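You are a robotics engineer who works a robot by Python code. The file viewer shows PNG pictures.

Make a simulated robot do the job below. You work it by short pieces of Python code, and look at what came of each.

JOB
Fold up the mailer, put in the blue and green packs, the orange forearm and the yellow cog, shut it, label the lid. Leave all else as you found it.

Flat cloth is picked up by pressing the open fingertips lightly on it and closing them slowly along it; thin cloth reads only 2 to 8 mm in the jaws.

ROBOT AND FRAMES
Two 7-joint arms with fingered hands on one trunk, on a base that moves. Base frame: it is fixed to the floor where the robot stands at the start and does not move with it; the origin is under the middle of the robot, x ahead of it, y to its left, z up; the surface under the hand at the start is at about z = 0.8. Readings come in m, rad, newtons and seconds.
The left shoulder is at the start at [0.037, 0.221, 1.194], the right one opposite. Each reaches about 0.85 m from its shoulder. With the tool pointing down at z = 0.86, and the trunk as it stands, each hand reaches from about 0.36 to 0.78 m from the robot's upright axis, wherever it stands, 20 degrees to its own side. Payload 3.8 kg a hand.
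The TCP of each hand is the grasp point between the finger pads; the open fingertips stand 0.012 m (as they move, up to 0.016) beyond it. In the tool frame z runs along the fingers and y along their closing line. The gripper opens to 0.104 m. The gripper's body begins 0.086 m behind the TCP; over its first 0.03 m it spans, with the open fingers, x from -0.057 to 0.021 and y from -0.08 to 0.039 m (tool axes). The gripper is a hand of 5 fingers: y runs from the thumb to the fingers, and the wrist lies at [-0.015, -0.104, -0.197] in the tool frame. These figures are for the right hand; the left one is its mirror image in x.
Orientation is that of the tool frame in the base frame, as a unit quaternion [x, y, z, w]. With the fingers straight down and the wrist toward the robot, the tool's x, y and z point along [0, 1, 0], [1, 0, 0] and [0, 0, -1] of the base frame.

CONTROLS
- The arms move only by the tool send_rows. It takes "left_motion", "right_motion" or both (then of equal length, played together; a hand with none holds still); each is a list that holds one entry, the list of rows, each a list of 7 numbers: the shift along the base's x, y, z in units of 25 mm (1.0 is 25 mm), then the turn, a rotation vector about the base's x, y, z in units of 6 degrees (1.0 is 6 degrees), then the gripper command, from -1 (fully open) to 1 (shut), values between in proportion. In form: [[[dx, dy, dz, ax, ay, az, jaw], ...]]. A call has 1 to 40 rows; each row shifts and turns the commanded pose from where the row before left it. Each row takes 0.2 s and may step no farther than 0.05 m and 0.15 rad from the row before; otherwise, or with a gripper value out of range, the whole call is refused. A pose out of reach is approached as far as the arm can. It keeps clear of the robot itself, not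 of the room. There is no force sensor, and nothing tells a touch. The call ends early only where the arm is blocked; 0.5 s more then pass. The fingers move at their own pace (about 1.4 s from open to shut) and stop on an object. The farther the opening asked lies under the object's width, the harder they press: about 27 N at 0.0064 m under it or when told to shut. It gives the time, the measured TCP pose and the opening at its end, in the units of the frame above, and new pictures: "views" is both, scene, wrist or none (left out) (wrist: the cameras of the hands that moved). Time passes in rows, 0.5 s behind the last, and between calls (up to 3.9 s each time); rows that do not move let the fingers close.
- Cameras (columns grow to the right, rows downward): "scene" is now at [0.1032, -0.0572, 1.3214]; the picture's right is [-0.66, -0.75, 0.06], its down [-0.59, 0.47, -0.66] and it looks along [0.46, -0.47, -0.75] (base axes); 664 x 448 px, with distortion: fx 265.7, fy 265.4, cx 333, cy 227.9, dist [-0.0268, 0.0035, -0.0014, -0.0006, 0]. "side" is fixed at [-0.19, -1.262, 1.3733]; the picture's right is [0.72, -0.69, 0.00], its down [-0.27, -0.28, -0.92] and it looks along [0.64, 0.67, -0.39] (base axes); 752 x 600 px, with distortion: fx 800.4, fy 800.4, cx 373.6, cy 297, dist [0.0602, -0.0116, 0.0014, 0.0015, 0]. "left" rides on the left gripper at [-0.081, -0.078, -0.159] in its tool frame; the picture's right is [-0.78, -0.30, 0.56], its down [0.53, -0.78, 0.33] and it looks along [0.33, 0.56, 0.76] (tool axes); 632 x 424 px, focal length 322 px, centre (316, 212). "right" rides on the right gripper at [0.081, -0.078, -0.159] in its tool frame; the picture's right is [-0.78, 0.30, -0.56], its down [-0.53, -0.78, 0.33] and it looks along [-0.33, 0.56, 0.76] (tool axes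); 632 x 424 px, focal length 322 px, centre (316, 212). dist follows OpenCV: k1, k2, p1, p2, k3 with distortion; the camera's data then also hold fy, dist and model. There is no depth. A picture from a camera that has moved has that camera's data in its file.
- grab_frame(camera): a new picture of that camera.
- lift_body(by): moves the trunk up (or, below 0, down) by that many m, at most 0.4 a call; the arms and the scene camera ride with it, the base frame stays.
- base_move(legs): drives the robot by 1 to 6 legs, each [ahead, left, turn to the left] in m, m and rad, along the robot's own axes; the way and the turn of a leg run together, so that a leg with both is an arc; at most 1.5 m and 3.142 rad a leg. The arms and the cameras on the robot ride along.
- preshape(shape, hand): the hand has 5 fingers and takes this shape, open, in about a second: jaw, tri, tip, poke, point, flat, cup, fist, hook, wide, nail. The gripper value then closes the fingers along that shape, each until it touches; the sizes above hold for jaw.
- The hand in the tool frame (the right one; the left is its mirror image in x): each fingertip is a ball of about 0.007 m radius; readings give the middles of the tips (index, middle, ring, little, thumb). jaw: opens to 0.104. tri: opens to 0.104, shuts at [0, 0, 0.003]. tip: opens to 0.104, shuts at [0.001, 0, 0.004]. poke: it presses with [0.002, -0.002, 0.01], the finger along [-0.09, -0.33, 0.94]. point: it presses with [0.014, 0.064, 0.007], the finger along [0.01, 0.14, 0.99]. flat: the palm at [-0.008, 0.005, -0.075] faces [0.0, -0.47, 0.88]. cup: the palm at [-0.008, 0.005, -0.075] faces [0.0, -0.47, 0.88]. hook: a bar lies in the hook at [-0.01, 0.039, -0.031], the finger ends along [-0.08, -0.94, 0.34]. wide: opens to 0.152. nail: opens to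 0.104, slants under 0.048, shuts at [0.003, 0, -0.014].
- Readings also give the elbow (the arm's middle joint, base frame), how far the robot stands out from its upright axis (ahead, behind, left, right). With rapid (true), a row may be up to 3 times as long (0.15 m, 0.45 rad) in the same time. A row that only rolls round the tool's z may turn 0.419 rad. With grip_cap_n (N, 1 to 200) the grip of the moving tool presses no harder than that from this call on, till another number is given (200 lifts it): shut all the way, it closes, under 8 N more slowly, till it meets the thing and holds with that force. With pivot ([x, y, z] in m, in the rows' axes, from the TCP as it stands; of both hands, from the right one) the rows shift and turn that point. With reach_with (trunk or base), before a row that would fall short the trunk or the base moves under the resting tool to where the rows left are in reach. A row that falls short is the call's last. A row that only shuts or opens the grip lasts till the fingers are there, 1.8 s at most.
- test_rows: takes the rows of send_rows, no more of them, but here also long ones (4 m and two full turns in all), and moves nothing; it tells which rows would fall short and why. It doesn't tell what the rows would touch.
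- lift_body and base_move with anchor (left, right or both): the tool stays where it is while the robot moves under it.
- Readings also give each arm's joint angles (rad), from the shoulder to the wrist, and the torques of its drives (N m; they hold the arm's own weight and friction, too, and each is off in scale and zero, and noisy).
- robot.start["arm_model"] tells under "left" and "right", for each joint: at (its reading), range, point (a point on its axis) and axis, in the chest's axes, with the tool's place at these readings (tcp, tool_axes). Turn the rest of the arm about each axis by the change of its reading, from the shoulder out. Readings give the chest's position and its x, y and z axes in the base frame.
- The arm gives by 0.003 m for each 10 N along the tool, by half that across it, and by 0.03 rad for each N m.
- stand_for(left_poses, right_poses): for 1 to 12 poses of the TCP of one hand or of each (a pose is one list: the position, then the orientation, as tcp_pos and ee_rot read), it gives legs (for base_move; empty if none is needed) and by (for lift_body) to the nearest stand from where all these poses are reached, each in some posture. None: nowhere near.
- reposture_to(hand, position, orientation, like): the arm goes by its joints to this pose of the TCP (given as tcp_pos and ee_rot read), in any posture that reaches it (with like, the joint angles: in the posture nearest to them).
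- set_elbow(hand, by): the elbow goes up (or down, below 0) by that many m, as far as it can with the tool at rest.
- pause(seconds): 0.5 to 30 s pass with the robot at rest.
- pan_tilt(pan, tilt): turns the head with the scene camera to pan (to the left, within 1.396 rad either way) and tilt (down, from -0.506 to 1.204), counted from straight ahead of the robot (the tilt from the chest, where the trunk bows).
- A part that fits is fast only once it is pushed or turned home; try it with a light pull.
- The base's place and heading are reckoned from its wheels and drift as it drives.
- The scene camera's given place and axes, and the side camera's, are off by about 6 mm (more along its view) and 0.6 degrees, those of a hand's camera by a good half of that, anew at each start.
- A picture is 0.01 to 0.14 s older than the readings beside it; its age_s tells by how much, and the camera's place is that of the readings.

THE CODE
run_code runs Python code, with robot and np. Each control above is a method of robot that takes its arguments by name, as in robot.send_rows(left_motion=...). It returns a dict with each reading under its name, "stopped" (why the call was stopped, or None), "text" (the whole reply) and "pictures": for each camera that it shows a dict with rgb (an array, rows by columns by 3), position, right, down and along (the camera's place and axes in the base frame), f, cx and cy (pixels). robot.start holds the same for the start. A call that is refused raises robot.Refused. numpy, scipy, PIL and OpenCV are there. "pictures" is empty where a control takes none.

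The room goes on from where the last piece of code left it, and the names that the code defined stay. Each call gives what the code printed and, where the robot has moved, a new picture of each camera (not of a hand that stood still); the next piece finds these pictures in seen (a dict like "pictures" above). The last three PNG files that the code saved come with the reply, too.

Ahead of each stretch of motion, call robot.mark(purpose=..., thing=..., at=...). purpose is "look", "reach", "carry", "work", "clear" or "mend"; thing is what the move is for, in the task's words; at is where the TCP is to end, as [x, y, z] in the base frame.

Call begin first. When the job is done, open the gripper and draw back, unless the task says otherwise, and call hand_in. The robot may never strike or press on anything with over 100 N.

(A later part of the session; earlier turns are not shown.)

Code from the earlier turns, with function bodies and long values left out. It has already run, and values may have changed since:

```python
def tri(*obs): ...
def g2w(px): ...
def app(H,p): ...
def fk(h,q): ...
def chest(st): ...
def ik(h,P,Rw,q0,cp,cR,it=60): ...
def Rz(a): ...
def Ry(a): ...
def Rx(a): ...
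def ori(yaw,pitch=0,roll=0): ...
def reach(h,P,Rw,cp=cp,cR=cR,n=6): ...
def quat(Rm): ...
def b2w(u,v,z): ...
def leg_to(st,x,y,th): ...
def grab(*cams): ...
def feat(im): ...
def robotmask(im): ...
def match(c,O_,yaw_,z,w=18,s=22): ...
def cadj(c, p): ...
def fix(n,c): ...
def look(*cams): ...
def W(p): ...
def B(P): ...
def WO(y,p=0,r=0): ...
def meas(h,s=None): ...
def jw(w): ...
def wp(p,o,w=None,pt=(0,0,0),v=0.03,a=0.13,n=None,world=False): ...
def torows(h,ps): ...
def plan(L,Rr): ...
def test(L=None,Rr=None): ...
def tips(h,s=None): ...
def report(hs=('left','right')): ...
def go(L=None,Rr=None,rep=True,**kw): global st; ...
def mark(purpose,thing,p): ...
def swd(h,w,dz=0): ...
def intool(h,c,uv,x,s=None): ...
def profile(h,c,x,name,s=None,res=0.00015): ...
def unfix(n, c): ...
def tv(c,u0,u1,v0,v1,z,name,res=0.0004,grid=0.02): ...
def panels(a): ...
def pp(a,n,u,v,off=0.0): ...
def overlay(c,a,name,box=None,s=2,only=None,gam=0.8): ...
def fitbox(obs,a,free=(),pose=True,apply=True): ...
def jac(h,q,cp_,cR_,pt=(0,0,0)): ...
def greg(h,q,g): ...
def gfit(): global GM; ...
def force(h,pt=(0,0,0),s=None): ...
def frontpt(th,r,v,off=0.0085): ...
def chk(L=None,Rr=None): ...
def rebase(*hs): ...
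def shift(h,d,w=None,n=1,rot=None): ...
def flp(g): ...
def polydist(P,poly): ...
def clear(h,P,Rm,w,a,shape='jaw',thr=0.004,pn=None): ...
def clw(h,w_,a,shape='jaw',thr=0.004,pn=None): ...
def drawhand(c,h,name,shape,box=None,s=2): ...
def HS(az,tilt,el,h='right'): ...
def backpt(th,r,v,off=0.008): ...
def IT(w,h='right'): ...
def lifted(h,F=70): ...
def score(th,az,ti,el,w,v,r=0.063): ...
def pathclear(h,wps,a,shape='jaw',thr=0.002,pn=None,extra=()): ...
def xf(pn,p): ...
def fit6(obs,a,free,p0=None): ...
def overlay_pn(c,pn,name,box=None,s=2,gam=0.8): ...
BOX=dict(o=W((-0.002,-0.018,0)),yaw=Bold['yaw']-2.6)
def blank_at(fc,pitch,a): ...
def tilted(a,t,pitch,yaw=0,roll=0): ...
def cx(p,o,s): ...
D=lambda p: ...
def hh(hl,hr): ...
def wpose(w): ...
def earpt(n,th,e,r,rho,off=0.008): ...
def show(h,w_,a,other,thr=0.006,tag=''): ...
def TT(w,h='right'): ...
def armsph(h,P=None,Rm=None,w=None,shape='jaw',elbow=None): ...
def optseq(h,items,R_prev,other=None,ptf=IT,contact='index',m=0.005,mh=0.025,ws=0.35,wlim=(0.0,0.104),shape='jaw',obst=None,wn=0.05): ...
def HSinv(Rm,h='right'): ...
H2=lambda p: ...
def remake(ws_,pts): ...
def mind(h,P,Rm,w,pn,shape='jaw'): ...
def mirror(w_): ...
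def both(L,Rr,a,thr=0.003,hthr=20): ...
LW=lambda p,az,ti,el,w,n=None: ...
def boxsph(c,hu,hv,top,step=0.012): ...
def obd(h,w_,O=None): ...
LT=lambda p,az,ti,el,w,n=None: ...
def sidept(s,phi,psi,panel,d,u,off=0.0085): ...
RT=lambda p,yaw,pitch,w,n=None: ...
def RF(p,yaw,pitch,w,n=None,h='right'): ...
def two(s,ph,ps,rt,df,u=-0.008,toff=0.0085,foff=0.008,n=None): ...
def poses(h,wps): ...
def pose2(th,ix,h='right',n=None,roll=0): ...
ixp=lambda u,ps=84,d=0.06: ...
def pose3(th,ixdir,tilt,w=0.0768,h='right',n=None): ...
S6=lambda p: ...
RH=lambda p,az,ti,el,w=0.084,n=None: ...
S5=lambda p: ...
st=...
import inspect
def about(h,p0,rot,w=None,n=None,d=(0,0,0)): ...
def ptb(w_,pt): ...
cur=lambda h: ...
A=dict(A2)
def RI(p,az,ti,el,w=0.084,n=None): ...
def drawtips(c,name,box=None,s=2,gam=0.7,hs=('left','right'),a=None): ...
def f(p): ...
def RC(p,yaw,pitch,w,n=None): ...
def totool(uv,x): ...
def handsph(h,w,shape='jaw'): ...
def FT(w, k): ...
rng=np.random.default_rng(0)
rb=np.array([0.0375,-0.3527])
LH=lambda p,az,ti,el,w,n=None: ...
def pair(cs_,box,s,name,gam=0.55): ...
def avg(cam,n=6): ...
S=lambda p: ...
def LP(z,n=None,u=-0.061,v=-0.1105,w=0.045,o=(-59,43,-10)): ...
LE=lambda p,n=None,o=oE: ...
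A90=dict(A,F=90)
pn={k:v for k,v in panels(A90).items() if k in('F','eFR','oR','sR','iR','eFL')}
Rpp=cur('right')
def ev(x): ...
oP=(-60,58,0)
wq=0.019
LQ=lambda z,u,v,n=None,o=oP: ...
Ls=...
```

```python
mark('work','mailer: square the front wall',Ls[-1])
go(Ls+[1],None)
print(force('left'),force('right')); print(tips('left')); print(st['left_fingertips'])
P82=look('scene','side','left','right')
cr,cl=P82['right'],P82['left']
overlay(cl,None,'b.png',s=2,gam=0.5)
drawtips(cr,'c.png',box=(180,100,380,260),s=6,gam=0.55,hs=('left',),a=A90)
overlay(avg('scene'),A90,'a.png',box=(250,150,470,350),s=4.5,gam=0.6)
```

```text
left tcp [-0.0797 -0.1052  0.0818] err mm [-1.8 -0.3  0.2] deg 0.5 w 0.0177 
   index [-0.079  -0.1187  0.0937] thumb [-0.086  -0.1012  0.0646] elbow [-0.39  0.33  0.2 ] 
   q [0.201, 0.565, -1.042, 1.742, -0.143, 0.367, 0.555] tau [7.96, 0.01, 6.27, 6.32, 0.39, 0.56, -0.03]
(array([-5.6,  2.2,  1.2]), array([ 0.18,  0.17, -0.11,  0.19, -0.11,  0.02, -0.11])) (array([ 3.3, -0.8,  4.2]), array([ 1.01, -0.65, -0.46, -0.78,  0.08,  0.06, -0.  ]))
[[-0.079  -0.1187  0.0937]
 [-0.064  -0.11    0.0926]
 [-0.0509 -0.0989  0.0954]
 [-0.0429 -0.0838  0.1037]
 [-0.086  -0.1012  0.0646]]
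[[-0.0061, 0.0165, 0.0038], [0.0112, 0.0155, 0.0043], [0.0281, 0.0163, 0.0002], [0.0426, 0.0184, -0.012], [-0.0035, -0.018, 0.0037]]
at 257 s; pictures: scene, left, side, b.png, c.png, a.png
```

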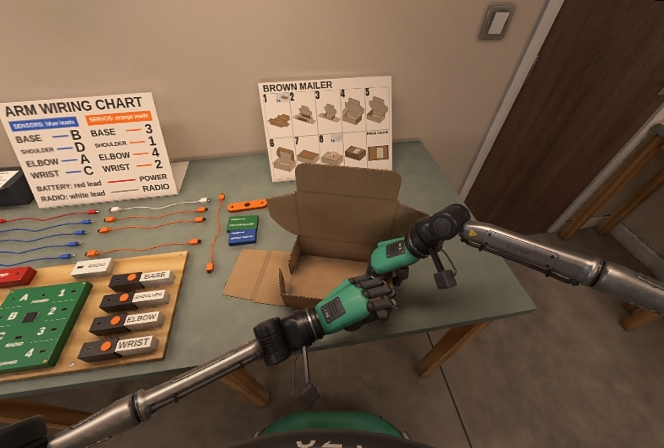

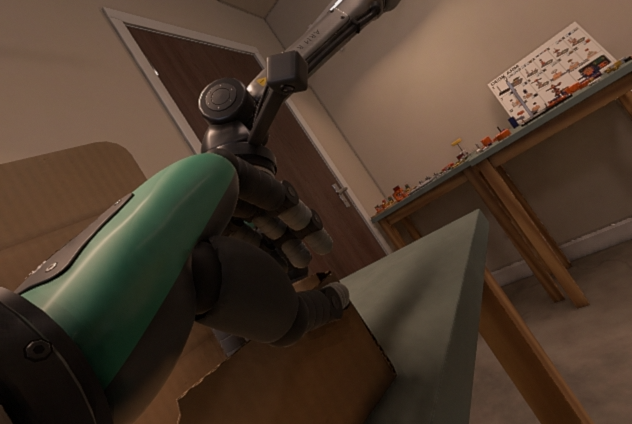

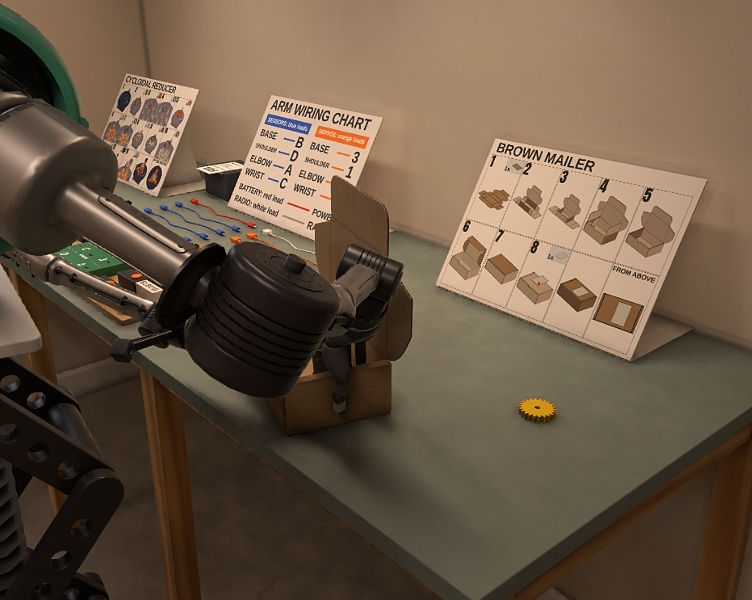

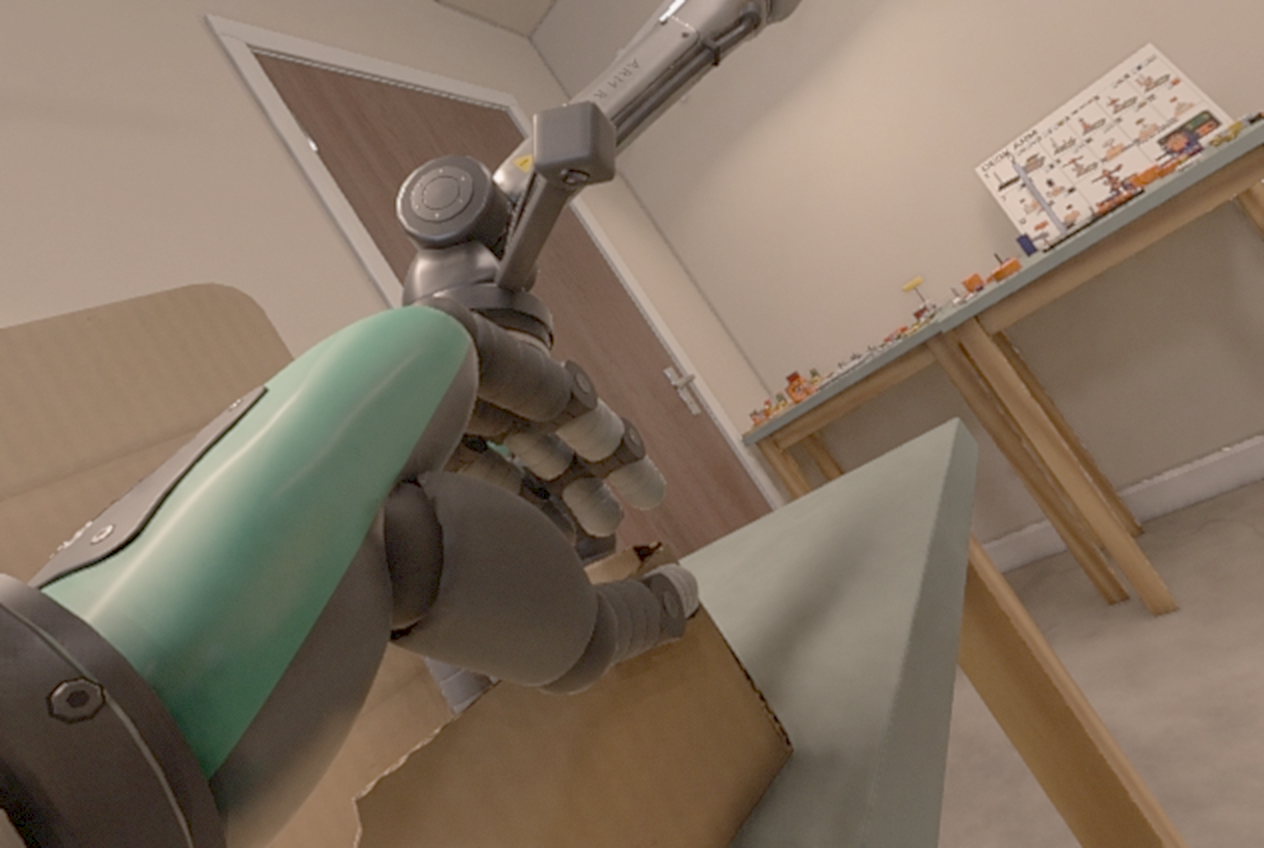

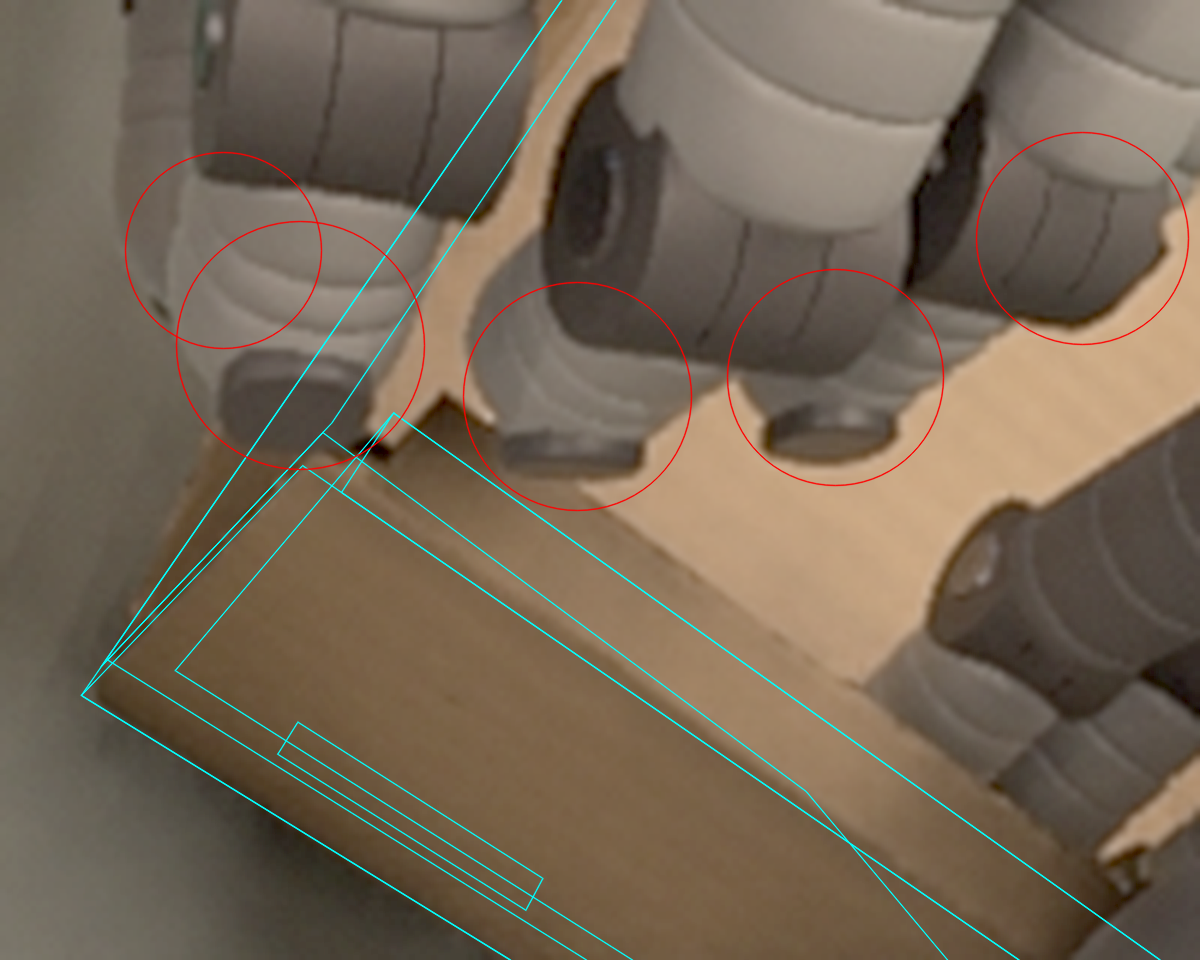

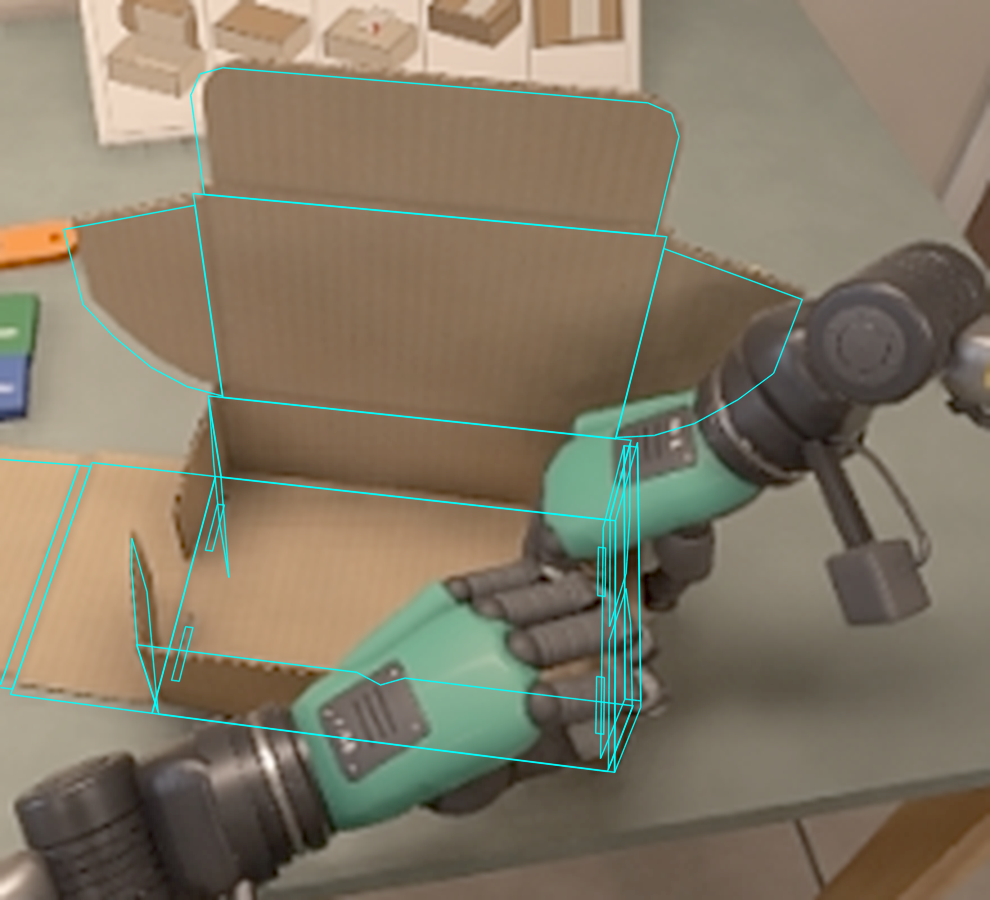

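```python
cs=avg('scene')
overlay(cs,None,'a.png',box=(210,150,440,340),s=5,gam=0.7)
overlay(cr,None,'c.png',s=2,gam=0.55)
overlay(avg('left'),None,'b.png',box=(280,240,420,400),s=6,gam=0.5)
```

```text
at 257 s; pictures: a.png, c.png, b.png
```

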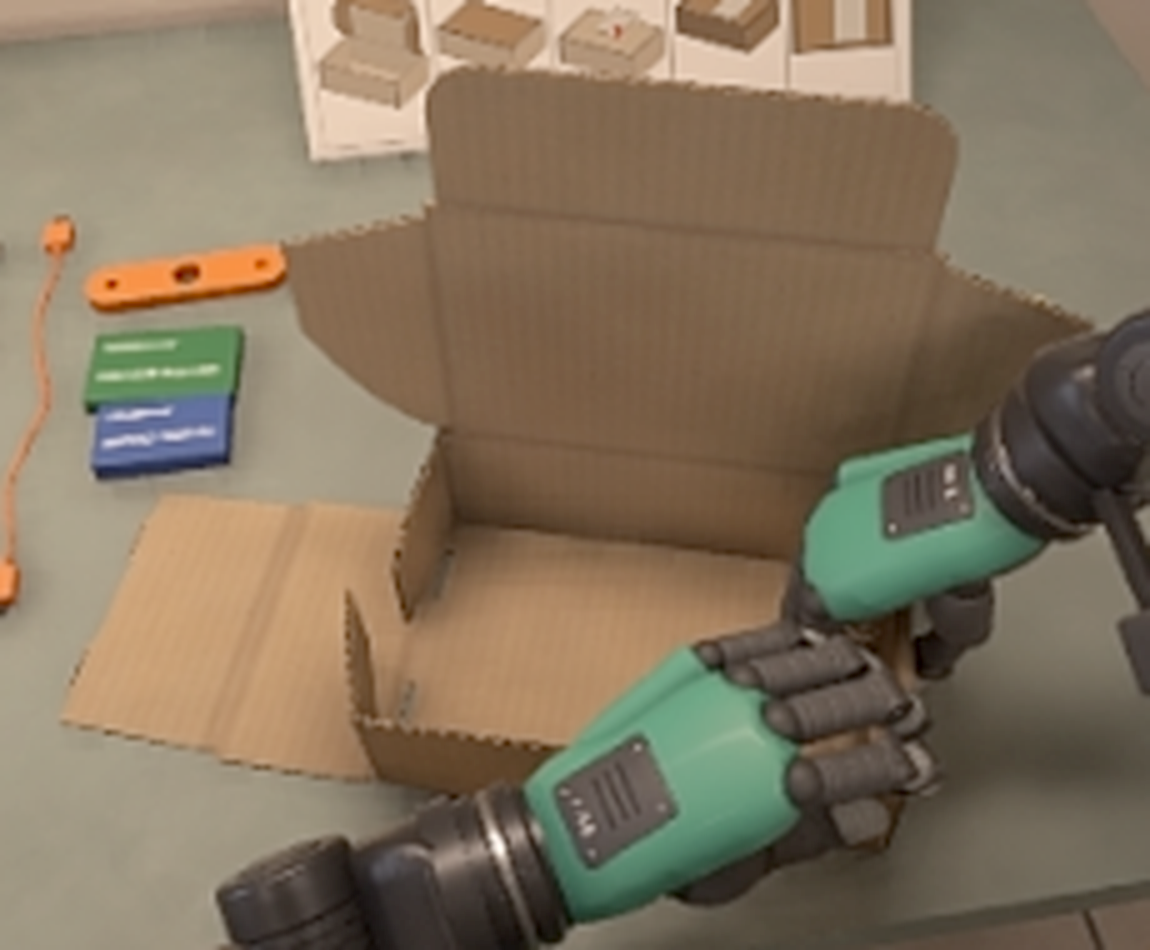

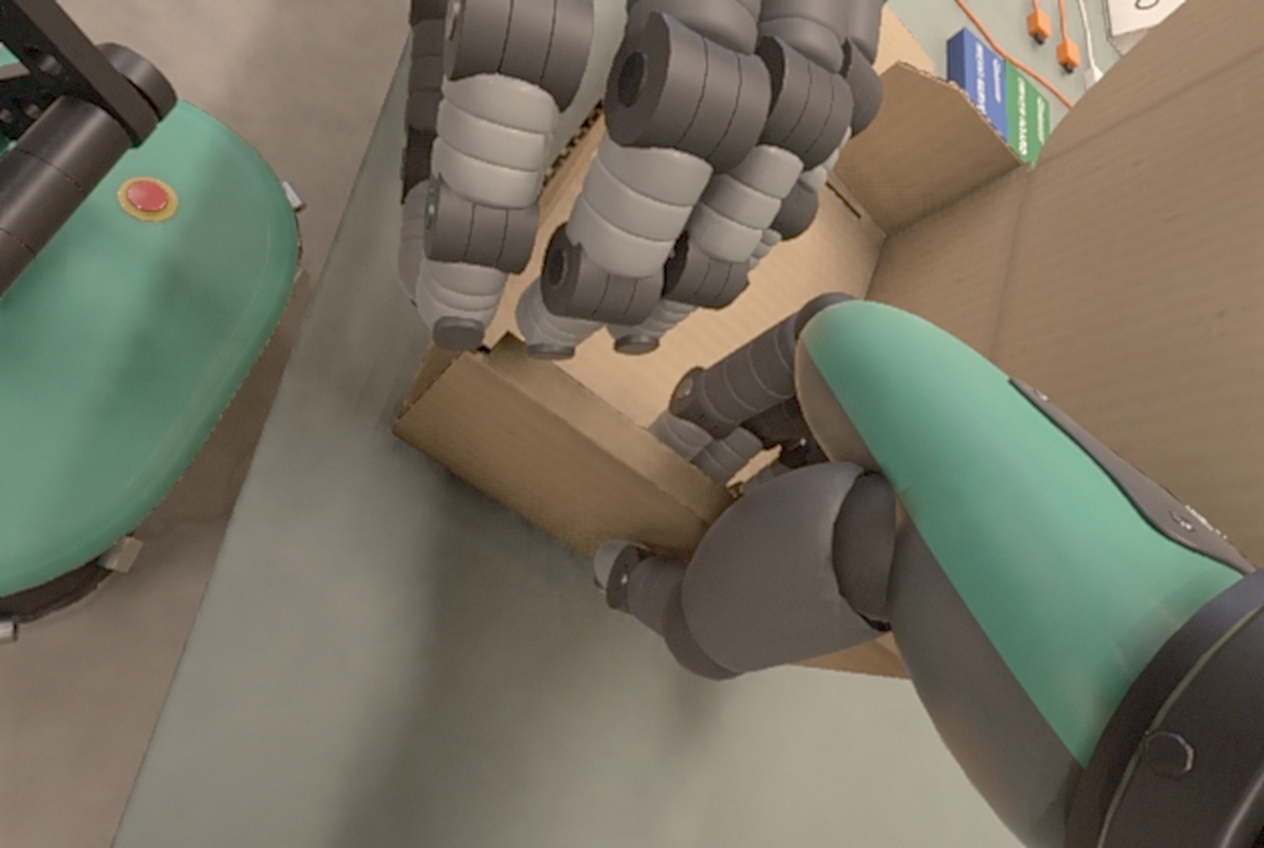

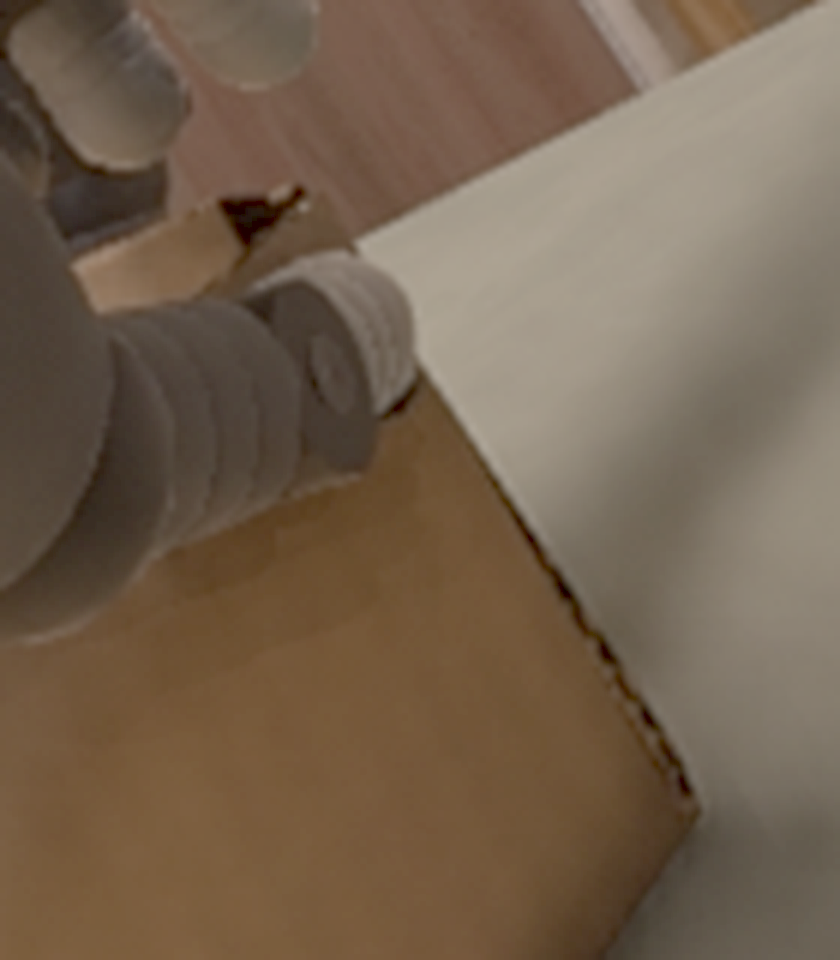

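```python
obs=[(cr,H2((393,431)),'base',-.074,-.1175),(cr,H2((472,351)),'oR',-.074,-.191),(cr,H2((886,235)),'base',.073,.112),(cr,H2((1028,166)),'B',.149,.109),(cr,H2((860,217)),'base',.055,.109),(cr,H2((950,80)),'eBL',.143,.157),(cr,H2((897,62)),'eBL',.131,.183),
(cl,H2((793,752)),'base',-.074,-.1165),(cl,cx((315,195),(280,240),6),'F',-.149,-.113),
(cs,S((882,850)),'base',-.074,-.1165),(cs,S((412,682)),'base',-.024,.109),(cs,S((452,548)),'base',.055,.109),(cs,S((942,254)),'lid',.293,-.105),(cs,S((429,204)),'lid',.293,.105),(cs,S((407,620)),'eBL',.077,.183),(cs,S((62,720)),'iL',-.068,.272),(cs,S((163,495)),'iL',.068,.272),(cs,S((358,718)),'F',-.149,.113),(cs,S((380,780)),'base',-.074,.1165),(cs,S((440,427)),'B',.149,.113)]
A.update(eBL=80); fitbox(obs,A,free=('F','B','lid','eBL'))
report(); print(tips('left'))
P_,e=tri((cr,cx((445,395),(180,100),6)),(cl,cx((220,200),(280,240),6))); print(B(P_),e)
w_=LQ(0.093,-0.0615,-0.1095,o=(-62,58,8),n=3); print(ptb(shift('left',(0,0,0),wq),TT(wq)),ptb(w_,TT(wq)),ptb(w_,IT(wq,'left'))); show('left',w_,dict(A,F=90),cur('right'))
```

```text
shift [0.0035 0.0008] turn -0.99 {'F': np.float64(85.6), 'B': np.float64(92.4), 'lid': np.float64(-5.9), 'eBL': np.float64(82.9)} res [0.1 0.1 2.2 2.2 2.3 4.3 2.4 2.9 1.  1.1 0.9 1.2 0.1 1.7 2.9 1.8 0.9 2.4 2.6 2.5]
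left tcp [-0.0813 -0.1074  0.0818] err mm [-1.8 -0.3  0.2] deg 0.5 w 0.0177 
   index [-0.0804 -0.1208  0.0937] thumb [-0.0877 -0.1035  0.0646] elbow [-0.4   0.32  0.2 ] 
   q [0.201, 0.565, -1.042, 1.742, -0.143, 0.367, 0.555] tau [7.96, 0.01, 6.27, 6.32, 0.39, 0.56, -0.03]
right tcp [-0.0013 -0.1158  0.0298] err mm [1.3 0.4 2.8] deg 0.5 w 0.0121 
   index [-0.008  -0.1066  0.0244] thumb [-0.0005 -0.1237  0.0305] elbow [-0.18 -0.44  0.32] 
   q [0.885, 0.86, -1.279, 1.721, -1.738, 0.981, 2.391] tau [9.88, 2.46, 3.47, 1.48, 0.84, 0.24, 0.13]
[[-0.0804 -0.1208  0.0937]
 [-0.0656 -0.1119  0.0926]
 [-0.0526 -0.1006  0.0954]
 [-0.0448 -0.0853  0.1037]
 [-0.0877 -0.1035  0.0646]]
[-0.0705 -0.1096  0.0793] [1.3, 0.8]
[-0.0832 -0.1011  0.0653] [-0.077  -0.0953  0.064 ] [-0.0767 -0.1168  0.0911]
 [-0.062 -0.11   0.093] 0.452 (10, 'little_tip', 'palm0') {'F:thumb': -1, 'F:thumb_tip': -6}
at 257 s; pictures: none, as the robot has not moved
```

```python
go([w_,1],None)
print(force('left'),force('right')); print(tips('left'))
P83=look('scene','side','left','right')
cr,cl=P83['right'],P83['left']
overlay(cl,None,'b.png',box=(280,240,420,400),s=6,gam=0.5)
drawtips(cr,'c.png',box=(180,100,380,260),s=6,gam=0.55,hs=('left',))
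overlay(avg('scene'),dict(A,F=90),'a.png',box=(250,150,470,350),s=4.5,gam=0.6)
```

```text
left tcp [-0.0798 -0.1019  0.0795] err mm [-4.1  0.6 -0.6] deg 0.6 w 0.0189 
   index [-0.0809 -0.1161  0.0905] thumb [-0.0827 -0.0961  0.0645] elbow [-0.39  0.32  0.21] 
   q [0.25, 0.581, -1.072, 1.719, -0.202, 0.421, 0.517] tau [11.17, 1.34, 9.16, 5.56, 0.59, -0.12, -0.29]
(array([-10.2,  -0.4,   0.3]), array([ 0.83,  0.46, -0.35,  0.35, -0.25,  0.03, -0.17])) (array([9.2, 2.7, 2.8]), array([ 0.72, -1.1 , -0.08, -0.95,  0.12,  0.13, -0.14]))
[[-0.0809 -0.1161  0.0905]
 [-0.0657 -0.1079  0.0917]
 [-0.0526 -0.0975  0.0967]
 [-0.0451 -0.0832  0.1068]
 [-0.0827 -0.0961  0.0645]]
at 259 s; pictures: scene, right, left, side, b.png, c.png, a.png
```

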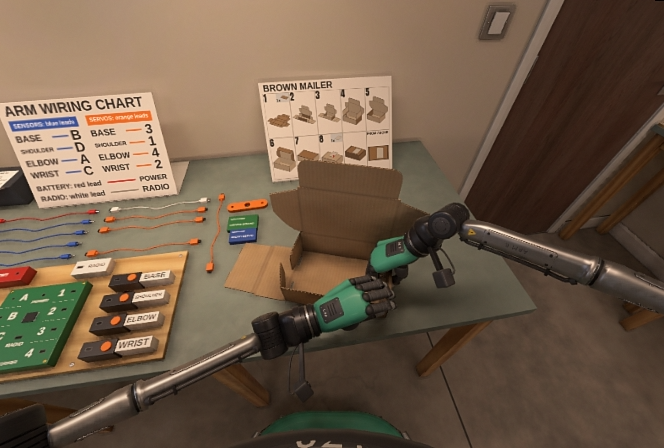

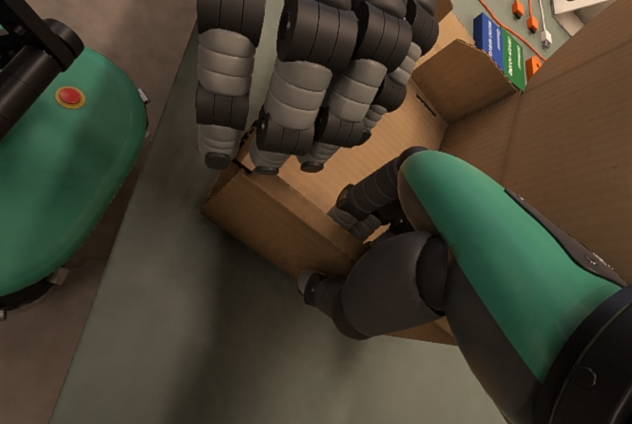

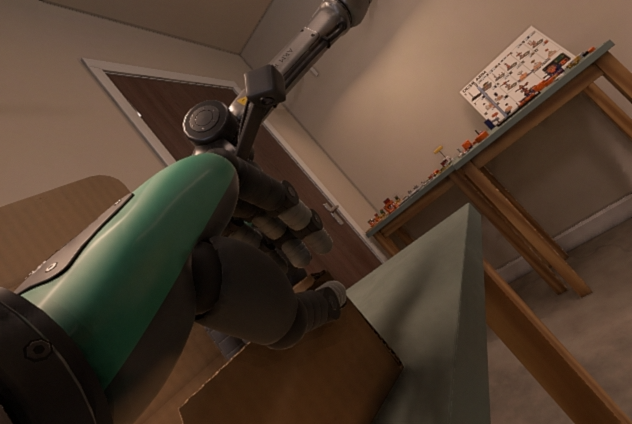

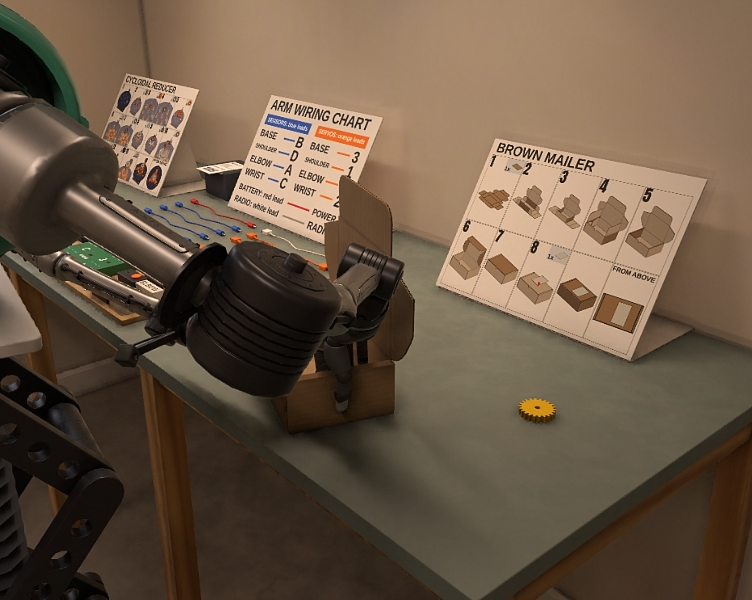

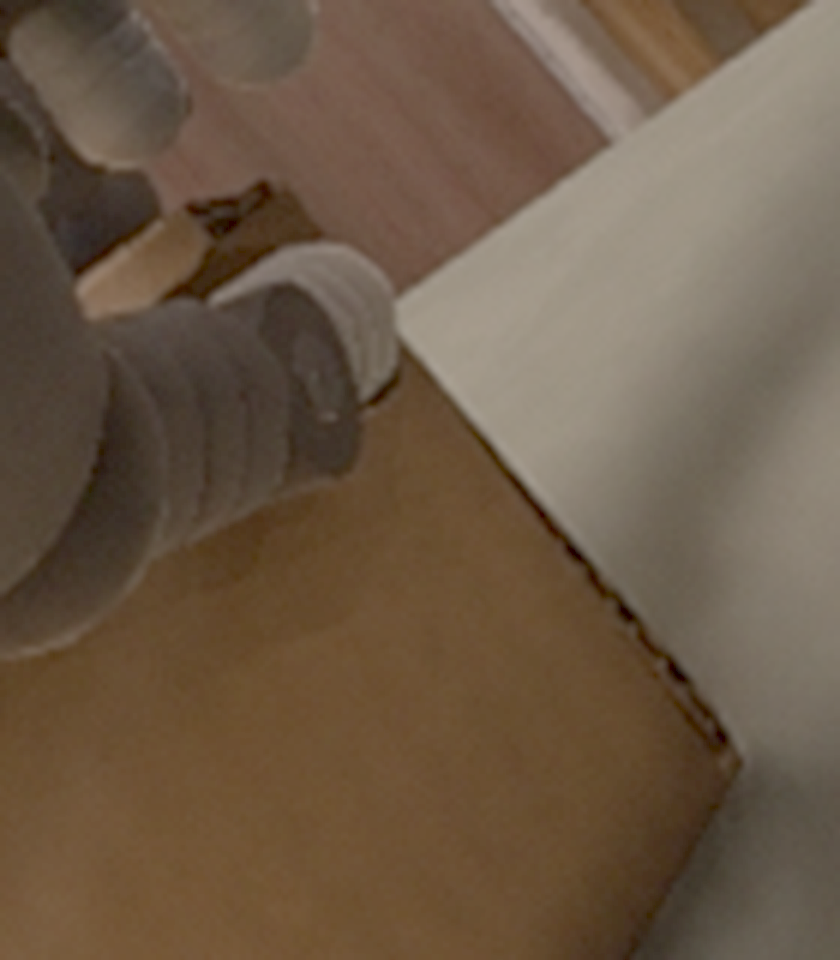

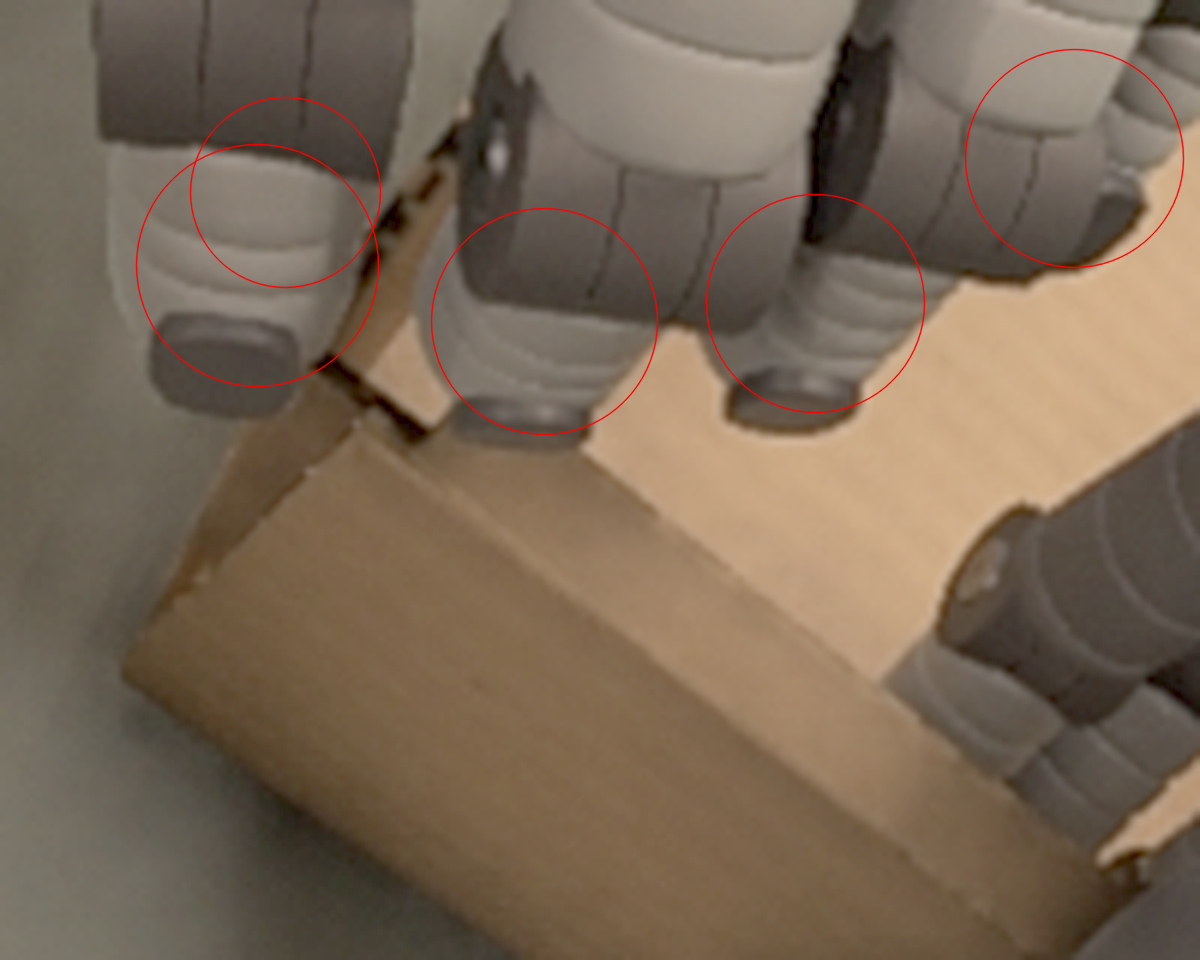

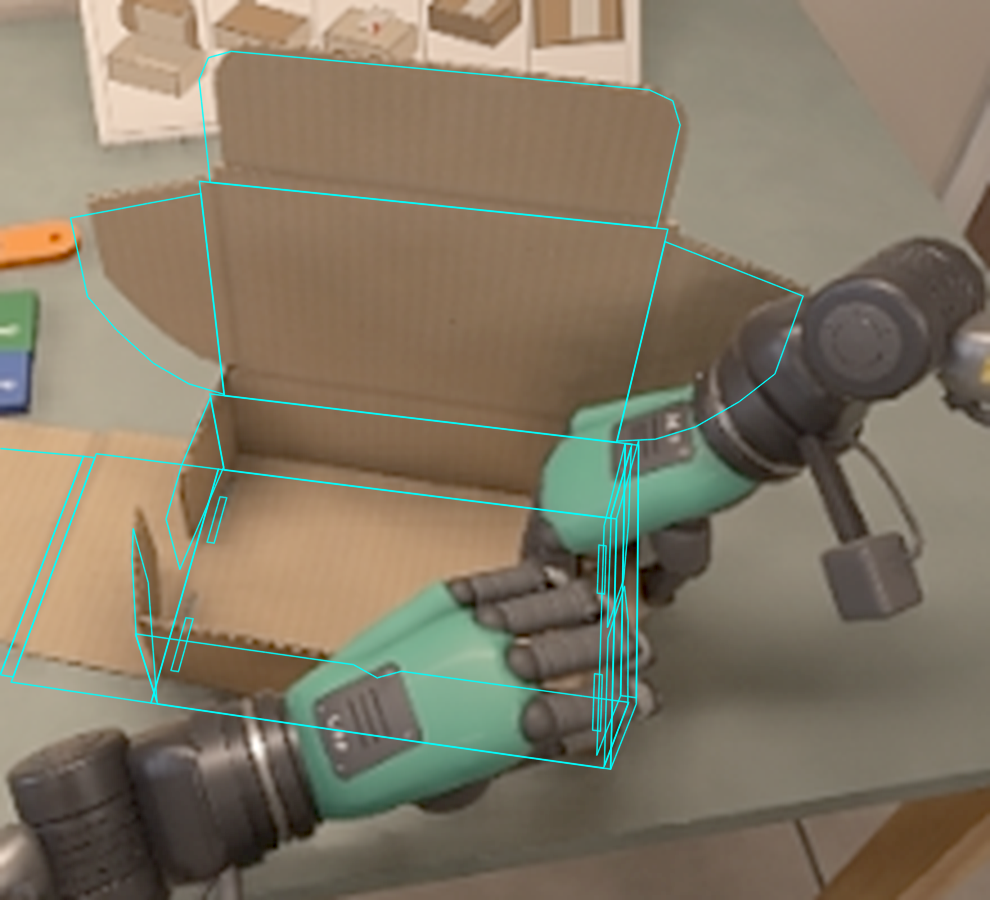

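```python
cs=avg('scene')
overlay(cs,None,'a.png',box=(210,150,440,340),s=5,gam=0.7)
overlay(cr,None,'c.png',s=2,gam=0.55)
overlay(cl,None,'b.png',s=2,gam=0.5)
```

```text
at 259 s; pictures: a.png, c.png, b.png
```

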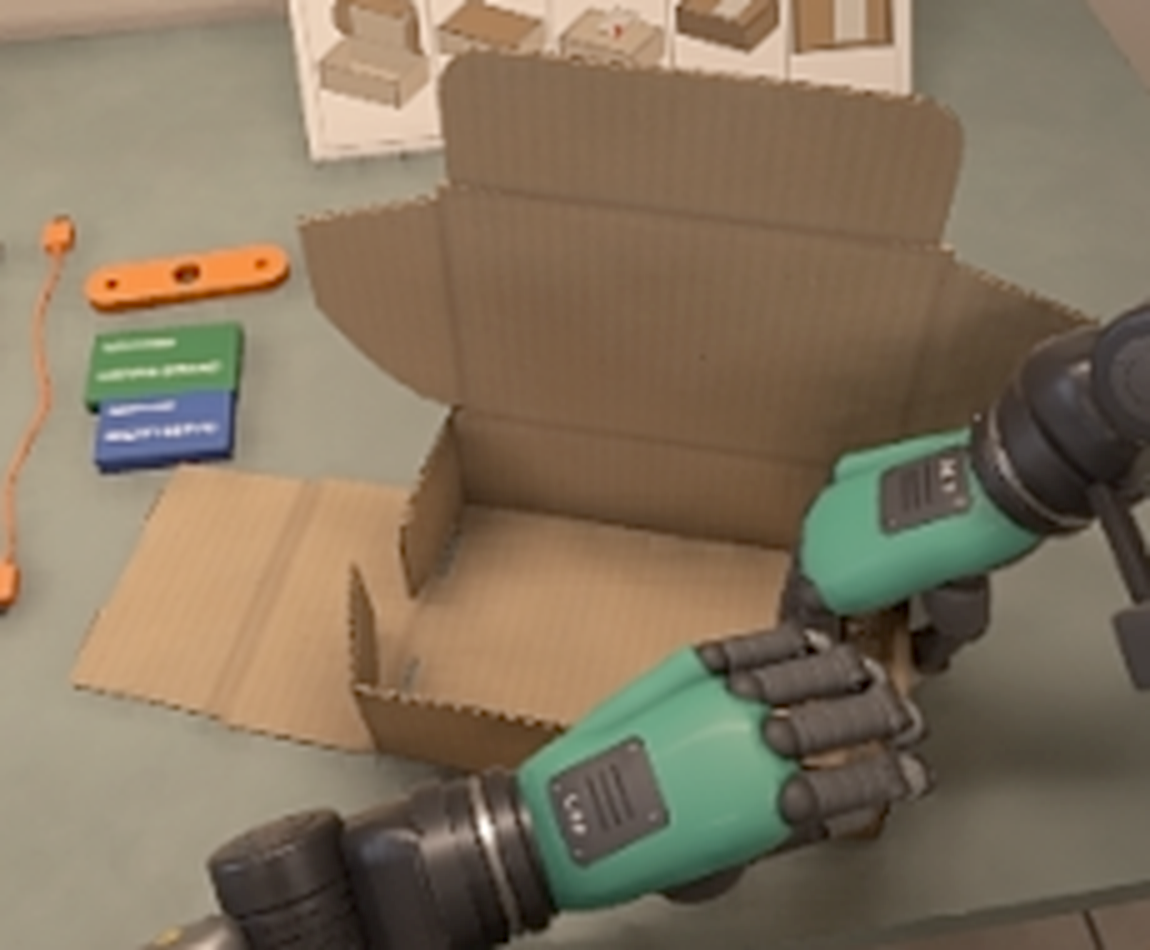

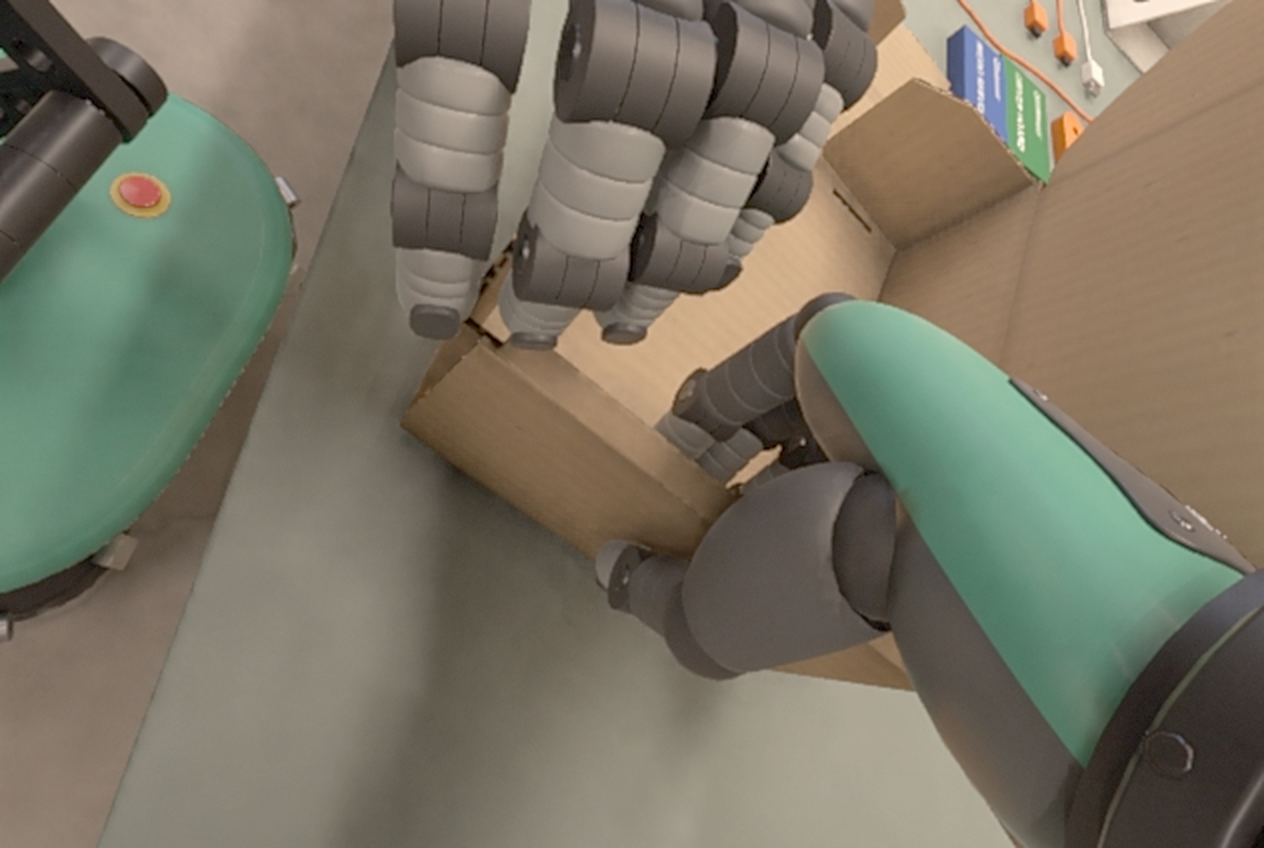

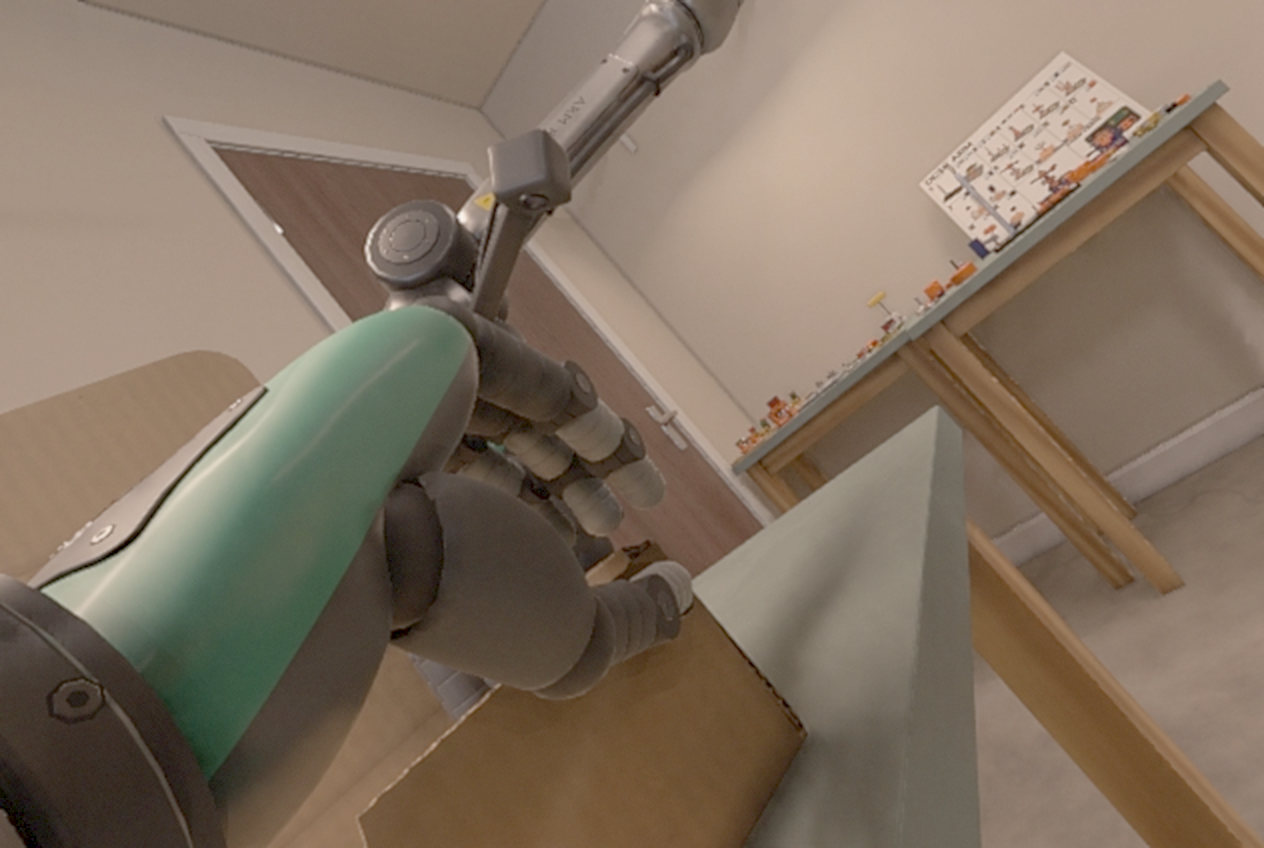

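```python
obs=[(cr,H2((401,425)),'base',-.074,-.1175),(cr,H2((482,340)),'oR',-.074,-.191),(cr,H2((897,249)),'base',.073,.112),(cr,H2((1043,185)),'B',.149,.109),(cr,H2((872,232)),'base',.055,.109),(cr,H2((834,188)),'base',.024,.109),(cr,H2((967,101)),'eBL',.143,.157),(cr,H2((915,78)),'eBL',.131,.183),(cr,H2((467,320)),'F',-.149,-.113),
(cl,H2((806,735)),'base',-.074,-.1165),(cl,cx((283,188),(280,240),6),'F',-.149,-.113),
(cs,S((878,836)),'base',-.074,-.1165),(cs,S((416,656)),'base',-.024,.109),(cs,S((458,530)),'base',.055,.109),(cs,S((949,247)),'lid',.293,-.105),(cs,S((441,184)),'lid',.293,.105),(cs,S((413,597)),'eBL',.077,.183),(cs,S((73,684)),'iL',-.068,.272),(cs,S((180,464)),'iL',.068,.272),(cs,S((356,687)),'F',-.149,.113),(cs,S((380,753)),'base',-.074,.1165),(cs,S((453,405)),'B',.149,.113)]
p6,a6=fit6(obs,A,('F','B','lid','eBL','oL','oR'))
report()
```

```text
t [ 0.0094 -0.0004 -0.0002] rot [ 0.1 -0.2 -2.2] {'F': 86.1, 'B': 90.9, 'lid': -3.6, 'eBL': 84.6, 'oL': -0.6, 'oR': 91.4} res [1.4 1.1 1.7 1.7 0.9 1.3 3.6 2.3 0.9 2.  0.8 1.8 1.2 0.3 0.5 0.8 2.1 1.1 0.8 1.2 1.9 2.1]
left tcp [-0.0798 -0.1019  0.0795] err mm [-4.1  0.6 -0.6] deg 0.6 w 0.0189 
   index [-0.0809 -0.1161  0.0905] thumb [-0.0827 -0.0961  0.0645] elbow [-0.39  0.32  0.21] 
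   q [0.25, 0.581, -1.072, 1.719, -0.202, 0.421, 0.517] tau [11.17, 1.34, 9.16, 5.56, 0.59, -0.12, -0.29]
right tcp [ 0.0001 -0.1154  0.0294] err mm [2.6 0.8 2.4] deg 0.5 w 0.012 
   index [-0.0051 -0.1054  0.0244] thumb [ 0.0008 -0.1233  0.0302] elbow [-0.18 -0.44  0.32] 
   q [0.89, 0.855, -1.279, 1.716, -1.745, 0.983, 2.4] tau [7.52, 2.92, 1.98, 1.95, 1.47, 1.66, 0.17]
at 259 s; pictures: none, as the robot has not moved
```

```python
BOX['o']=W([p6[0],p6[1],0]); BOX['yaw']+=np.degrees(p6[5]); A.update({k:a6[k] for k in('F','B','lid','eBL')})
report(); print(tips('left'))
P_,e=tri((cr,cx((412,450),(180,100),6)),(cl,cx((262,183),(280,240),6))); print(B(P_),e)
oQ=(-61,58,3)
w1=LQ(0.090,-0.063,-0.1098,o=oQ,n=2); w2=LQ(0.082,-0.063,-0.1098,o=oQ,n=3)
print(ptb(w2,TT(wq)),ptb(w2,IT(wq,'left'))); show('left',w2,dict(A,F=90),cur('right'))
```

```text
left tcp [-0.0852 -0.1048  0.0795] err mm [-4.1  0.5 -0.6] deg 0.6 w 0.0189 
   index [-0.0857 -0.1191  0.0905] thumb [-0.0883 -0.0992  0.0645] elbow [-0.41  0.31  0.21] 
   q [0.25, 0.581, -1.072, 1.719, -0.202, 0.421, 0.517] tau [11.17, 1.34, 9.16, 5.56, 0.59, -0.12, -0.29]
right tcp [-0.0049 -0.1152  0.0294] err mm [2.6 0.9 2.4] deg 0.5 w 0.012 
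   index [-0.0104 -0.1054  0.0244] thumb [-0.0038 -0.1231  0.0302] elbow [-0.17 -0.45  0.32] 
   q [0.89, 0.855, -1.279, 1.716, -1.745, 0.983, 2.4] tau [7.52, 2.92, 1.98, 1.95, 1.47, 1.66, 0.17]
[[-0.0857 -0.1191  0.0905]
 [-0.0708 -0.1103  0.0917]
 [-0.0582 -0.0994  0.0967]
 [-0.0513 -0.0848  0.1068]
 [-0.0883 -0.0992  0.0645]]
[-0.0718 -0.1164  0.0772] [2.0, 1.2]
[-0.0809 -0.0971  0.0538] [-0.0782 -0.1174  0.0815]
 [-0.063 -0.11   0.082] 0.465 (7, 'little_tip', 'index') {'F:middle_tip': 5, 'F:thumb': 3, 'F:index_tip': 0, 'F:thumb_tip': -2, 'eFR:middle_tip': 1, 'eFR:index_tip': 2, 'oR:middle_tip': 1, 'oR:index_tip': 0, 'sR:middle_tip': -2, 'sR:index_tip': 2, 'iR:middle_tip': -1, 'iR:index_tip': 4}
at 259 s; pictures: none, as the robot has not moved
```

```python
oQ=(-63,58,0)
w1=LQ(0.091,-0.0625,-0.1098,o=oQ,n=2); w2=LQ(0.083,-0.0625,-0.1098,o=oQ,n=2)
mark('work','mailer: press the top of the right wall down',w2)
go([w1,w2],[shift('right',(0.005,0.0005,0),w=0.006,n=2)],rep=False)
print(force('left'),force('right'))
go(None,[3],grip_cap_n=10)
print(force('left'),force('right')); print(tips('left')); print(tips('right'))
P84=look('scene','side','left','right')
cr,cl=P84['right'],P84['left']
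overlay(cl,None,'b.png',box=(280,210,420,370),s=6,gam=0.5)
drawtips(cr,'c.png',box=(180,100,380,260),s=6,gam=0.55,hs=('left',))
overlay(avg('scene'),dict(A,F=90),'a.png',box=(250,150,470,350),s=4.5,gam=0.6)
```

```text
(array([-2.9,  1.8,  4.1]), array([ 0.62,  0.17, -0.23,  0.03, -0.1 ,  0.03, -0.06])) (array([2.7, 1. , 6. ]), array([ 0.73,  0.05, -0.56, -0.12,  0.04, -0.02, -0.  ]))
right tcp [-0.0014 -0.1137  0.0287] err mm [1.1 2.  1.7] deg 0.2 w 0.013 
   index [-0.0085 -0.1034  0.0243] thumb [-0.0006 -0.1228  0.028 ] elbow [-0.17 -0.44  0.32] 
   q [0.892, 0.846, -1.278, 1.702, -1.74, 0.988, 2.393] tau [9.09, 3.86, 3.07, 0.86, 0.34, 0.76, 0.05]
(array([-1.6,  1. ,  5. ]), array([ 0.65,  0.36, -0.4 ,  0.26, -0.01, -0.03, -0.02])) (array([3.1, 2.1, 5.5]), array([ 0.69, -0.77, -0.27, -0.31, -0.01,  0.09, -0.04]))
[[-0.08   -0.1161  0.0847]
 [-0.0642 -0.1087  0.0849]
 [-0.0511 -0.0977  0.0866]
 [-0.0424 -0.0829  0.095 ]
 [-0.083  -0.0966  0.0565]]
[[-0.0085 -0.1034  0.0243]
 [ 0.0077 -0.1025  0.0256]
 [ 0.0253 -0.1029  0.0278]
 [ 0.0406 -0.0975  0.0392]
 [-0.0006 -0.1228  0.028 ]]
at 261 s; pictures: scene, left, side, b.png, c.png, a.png
```

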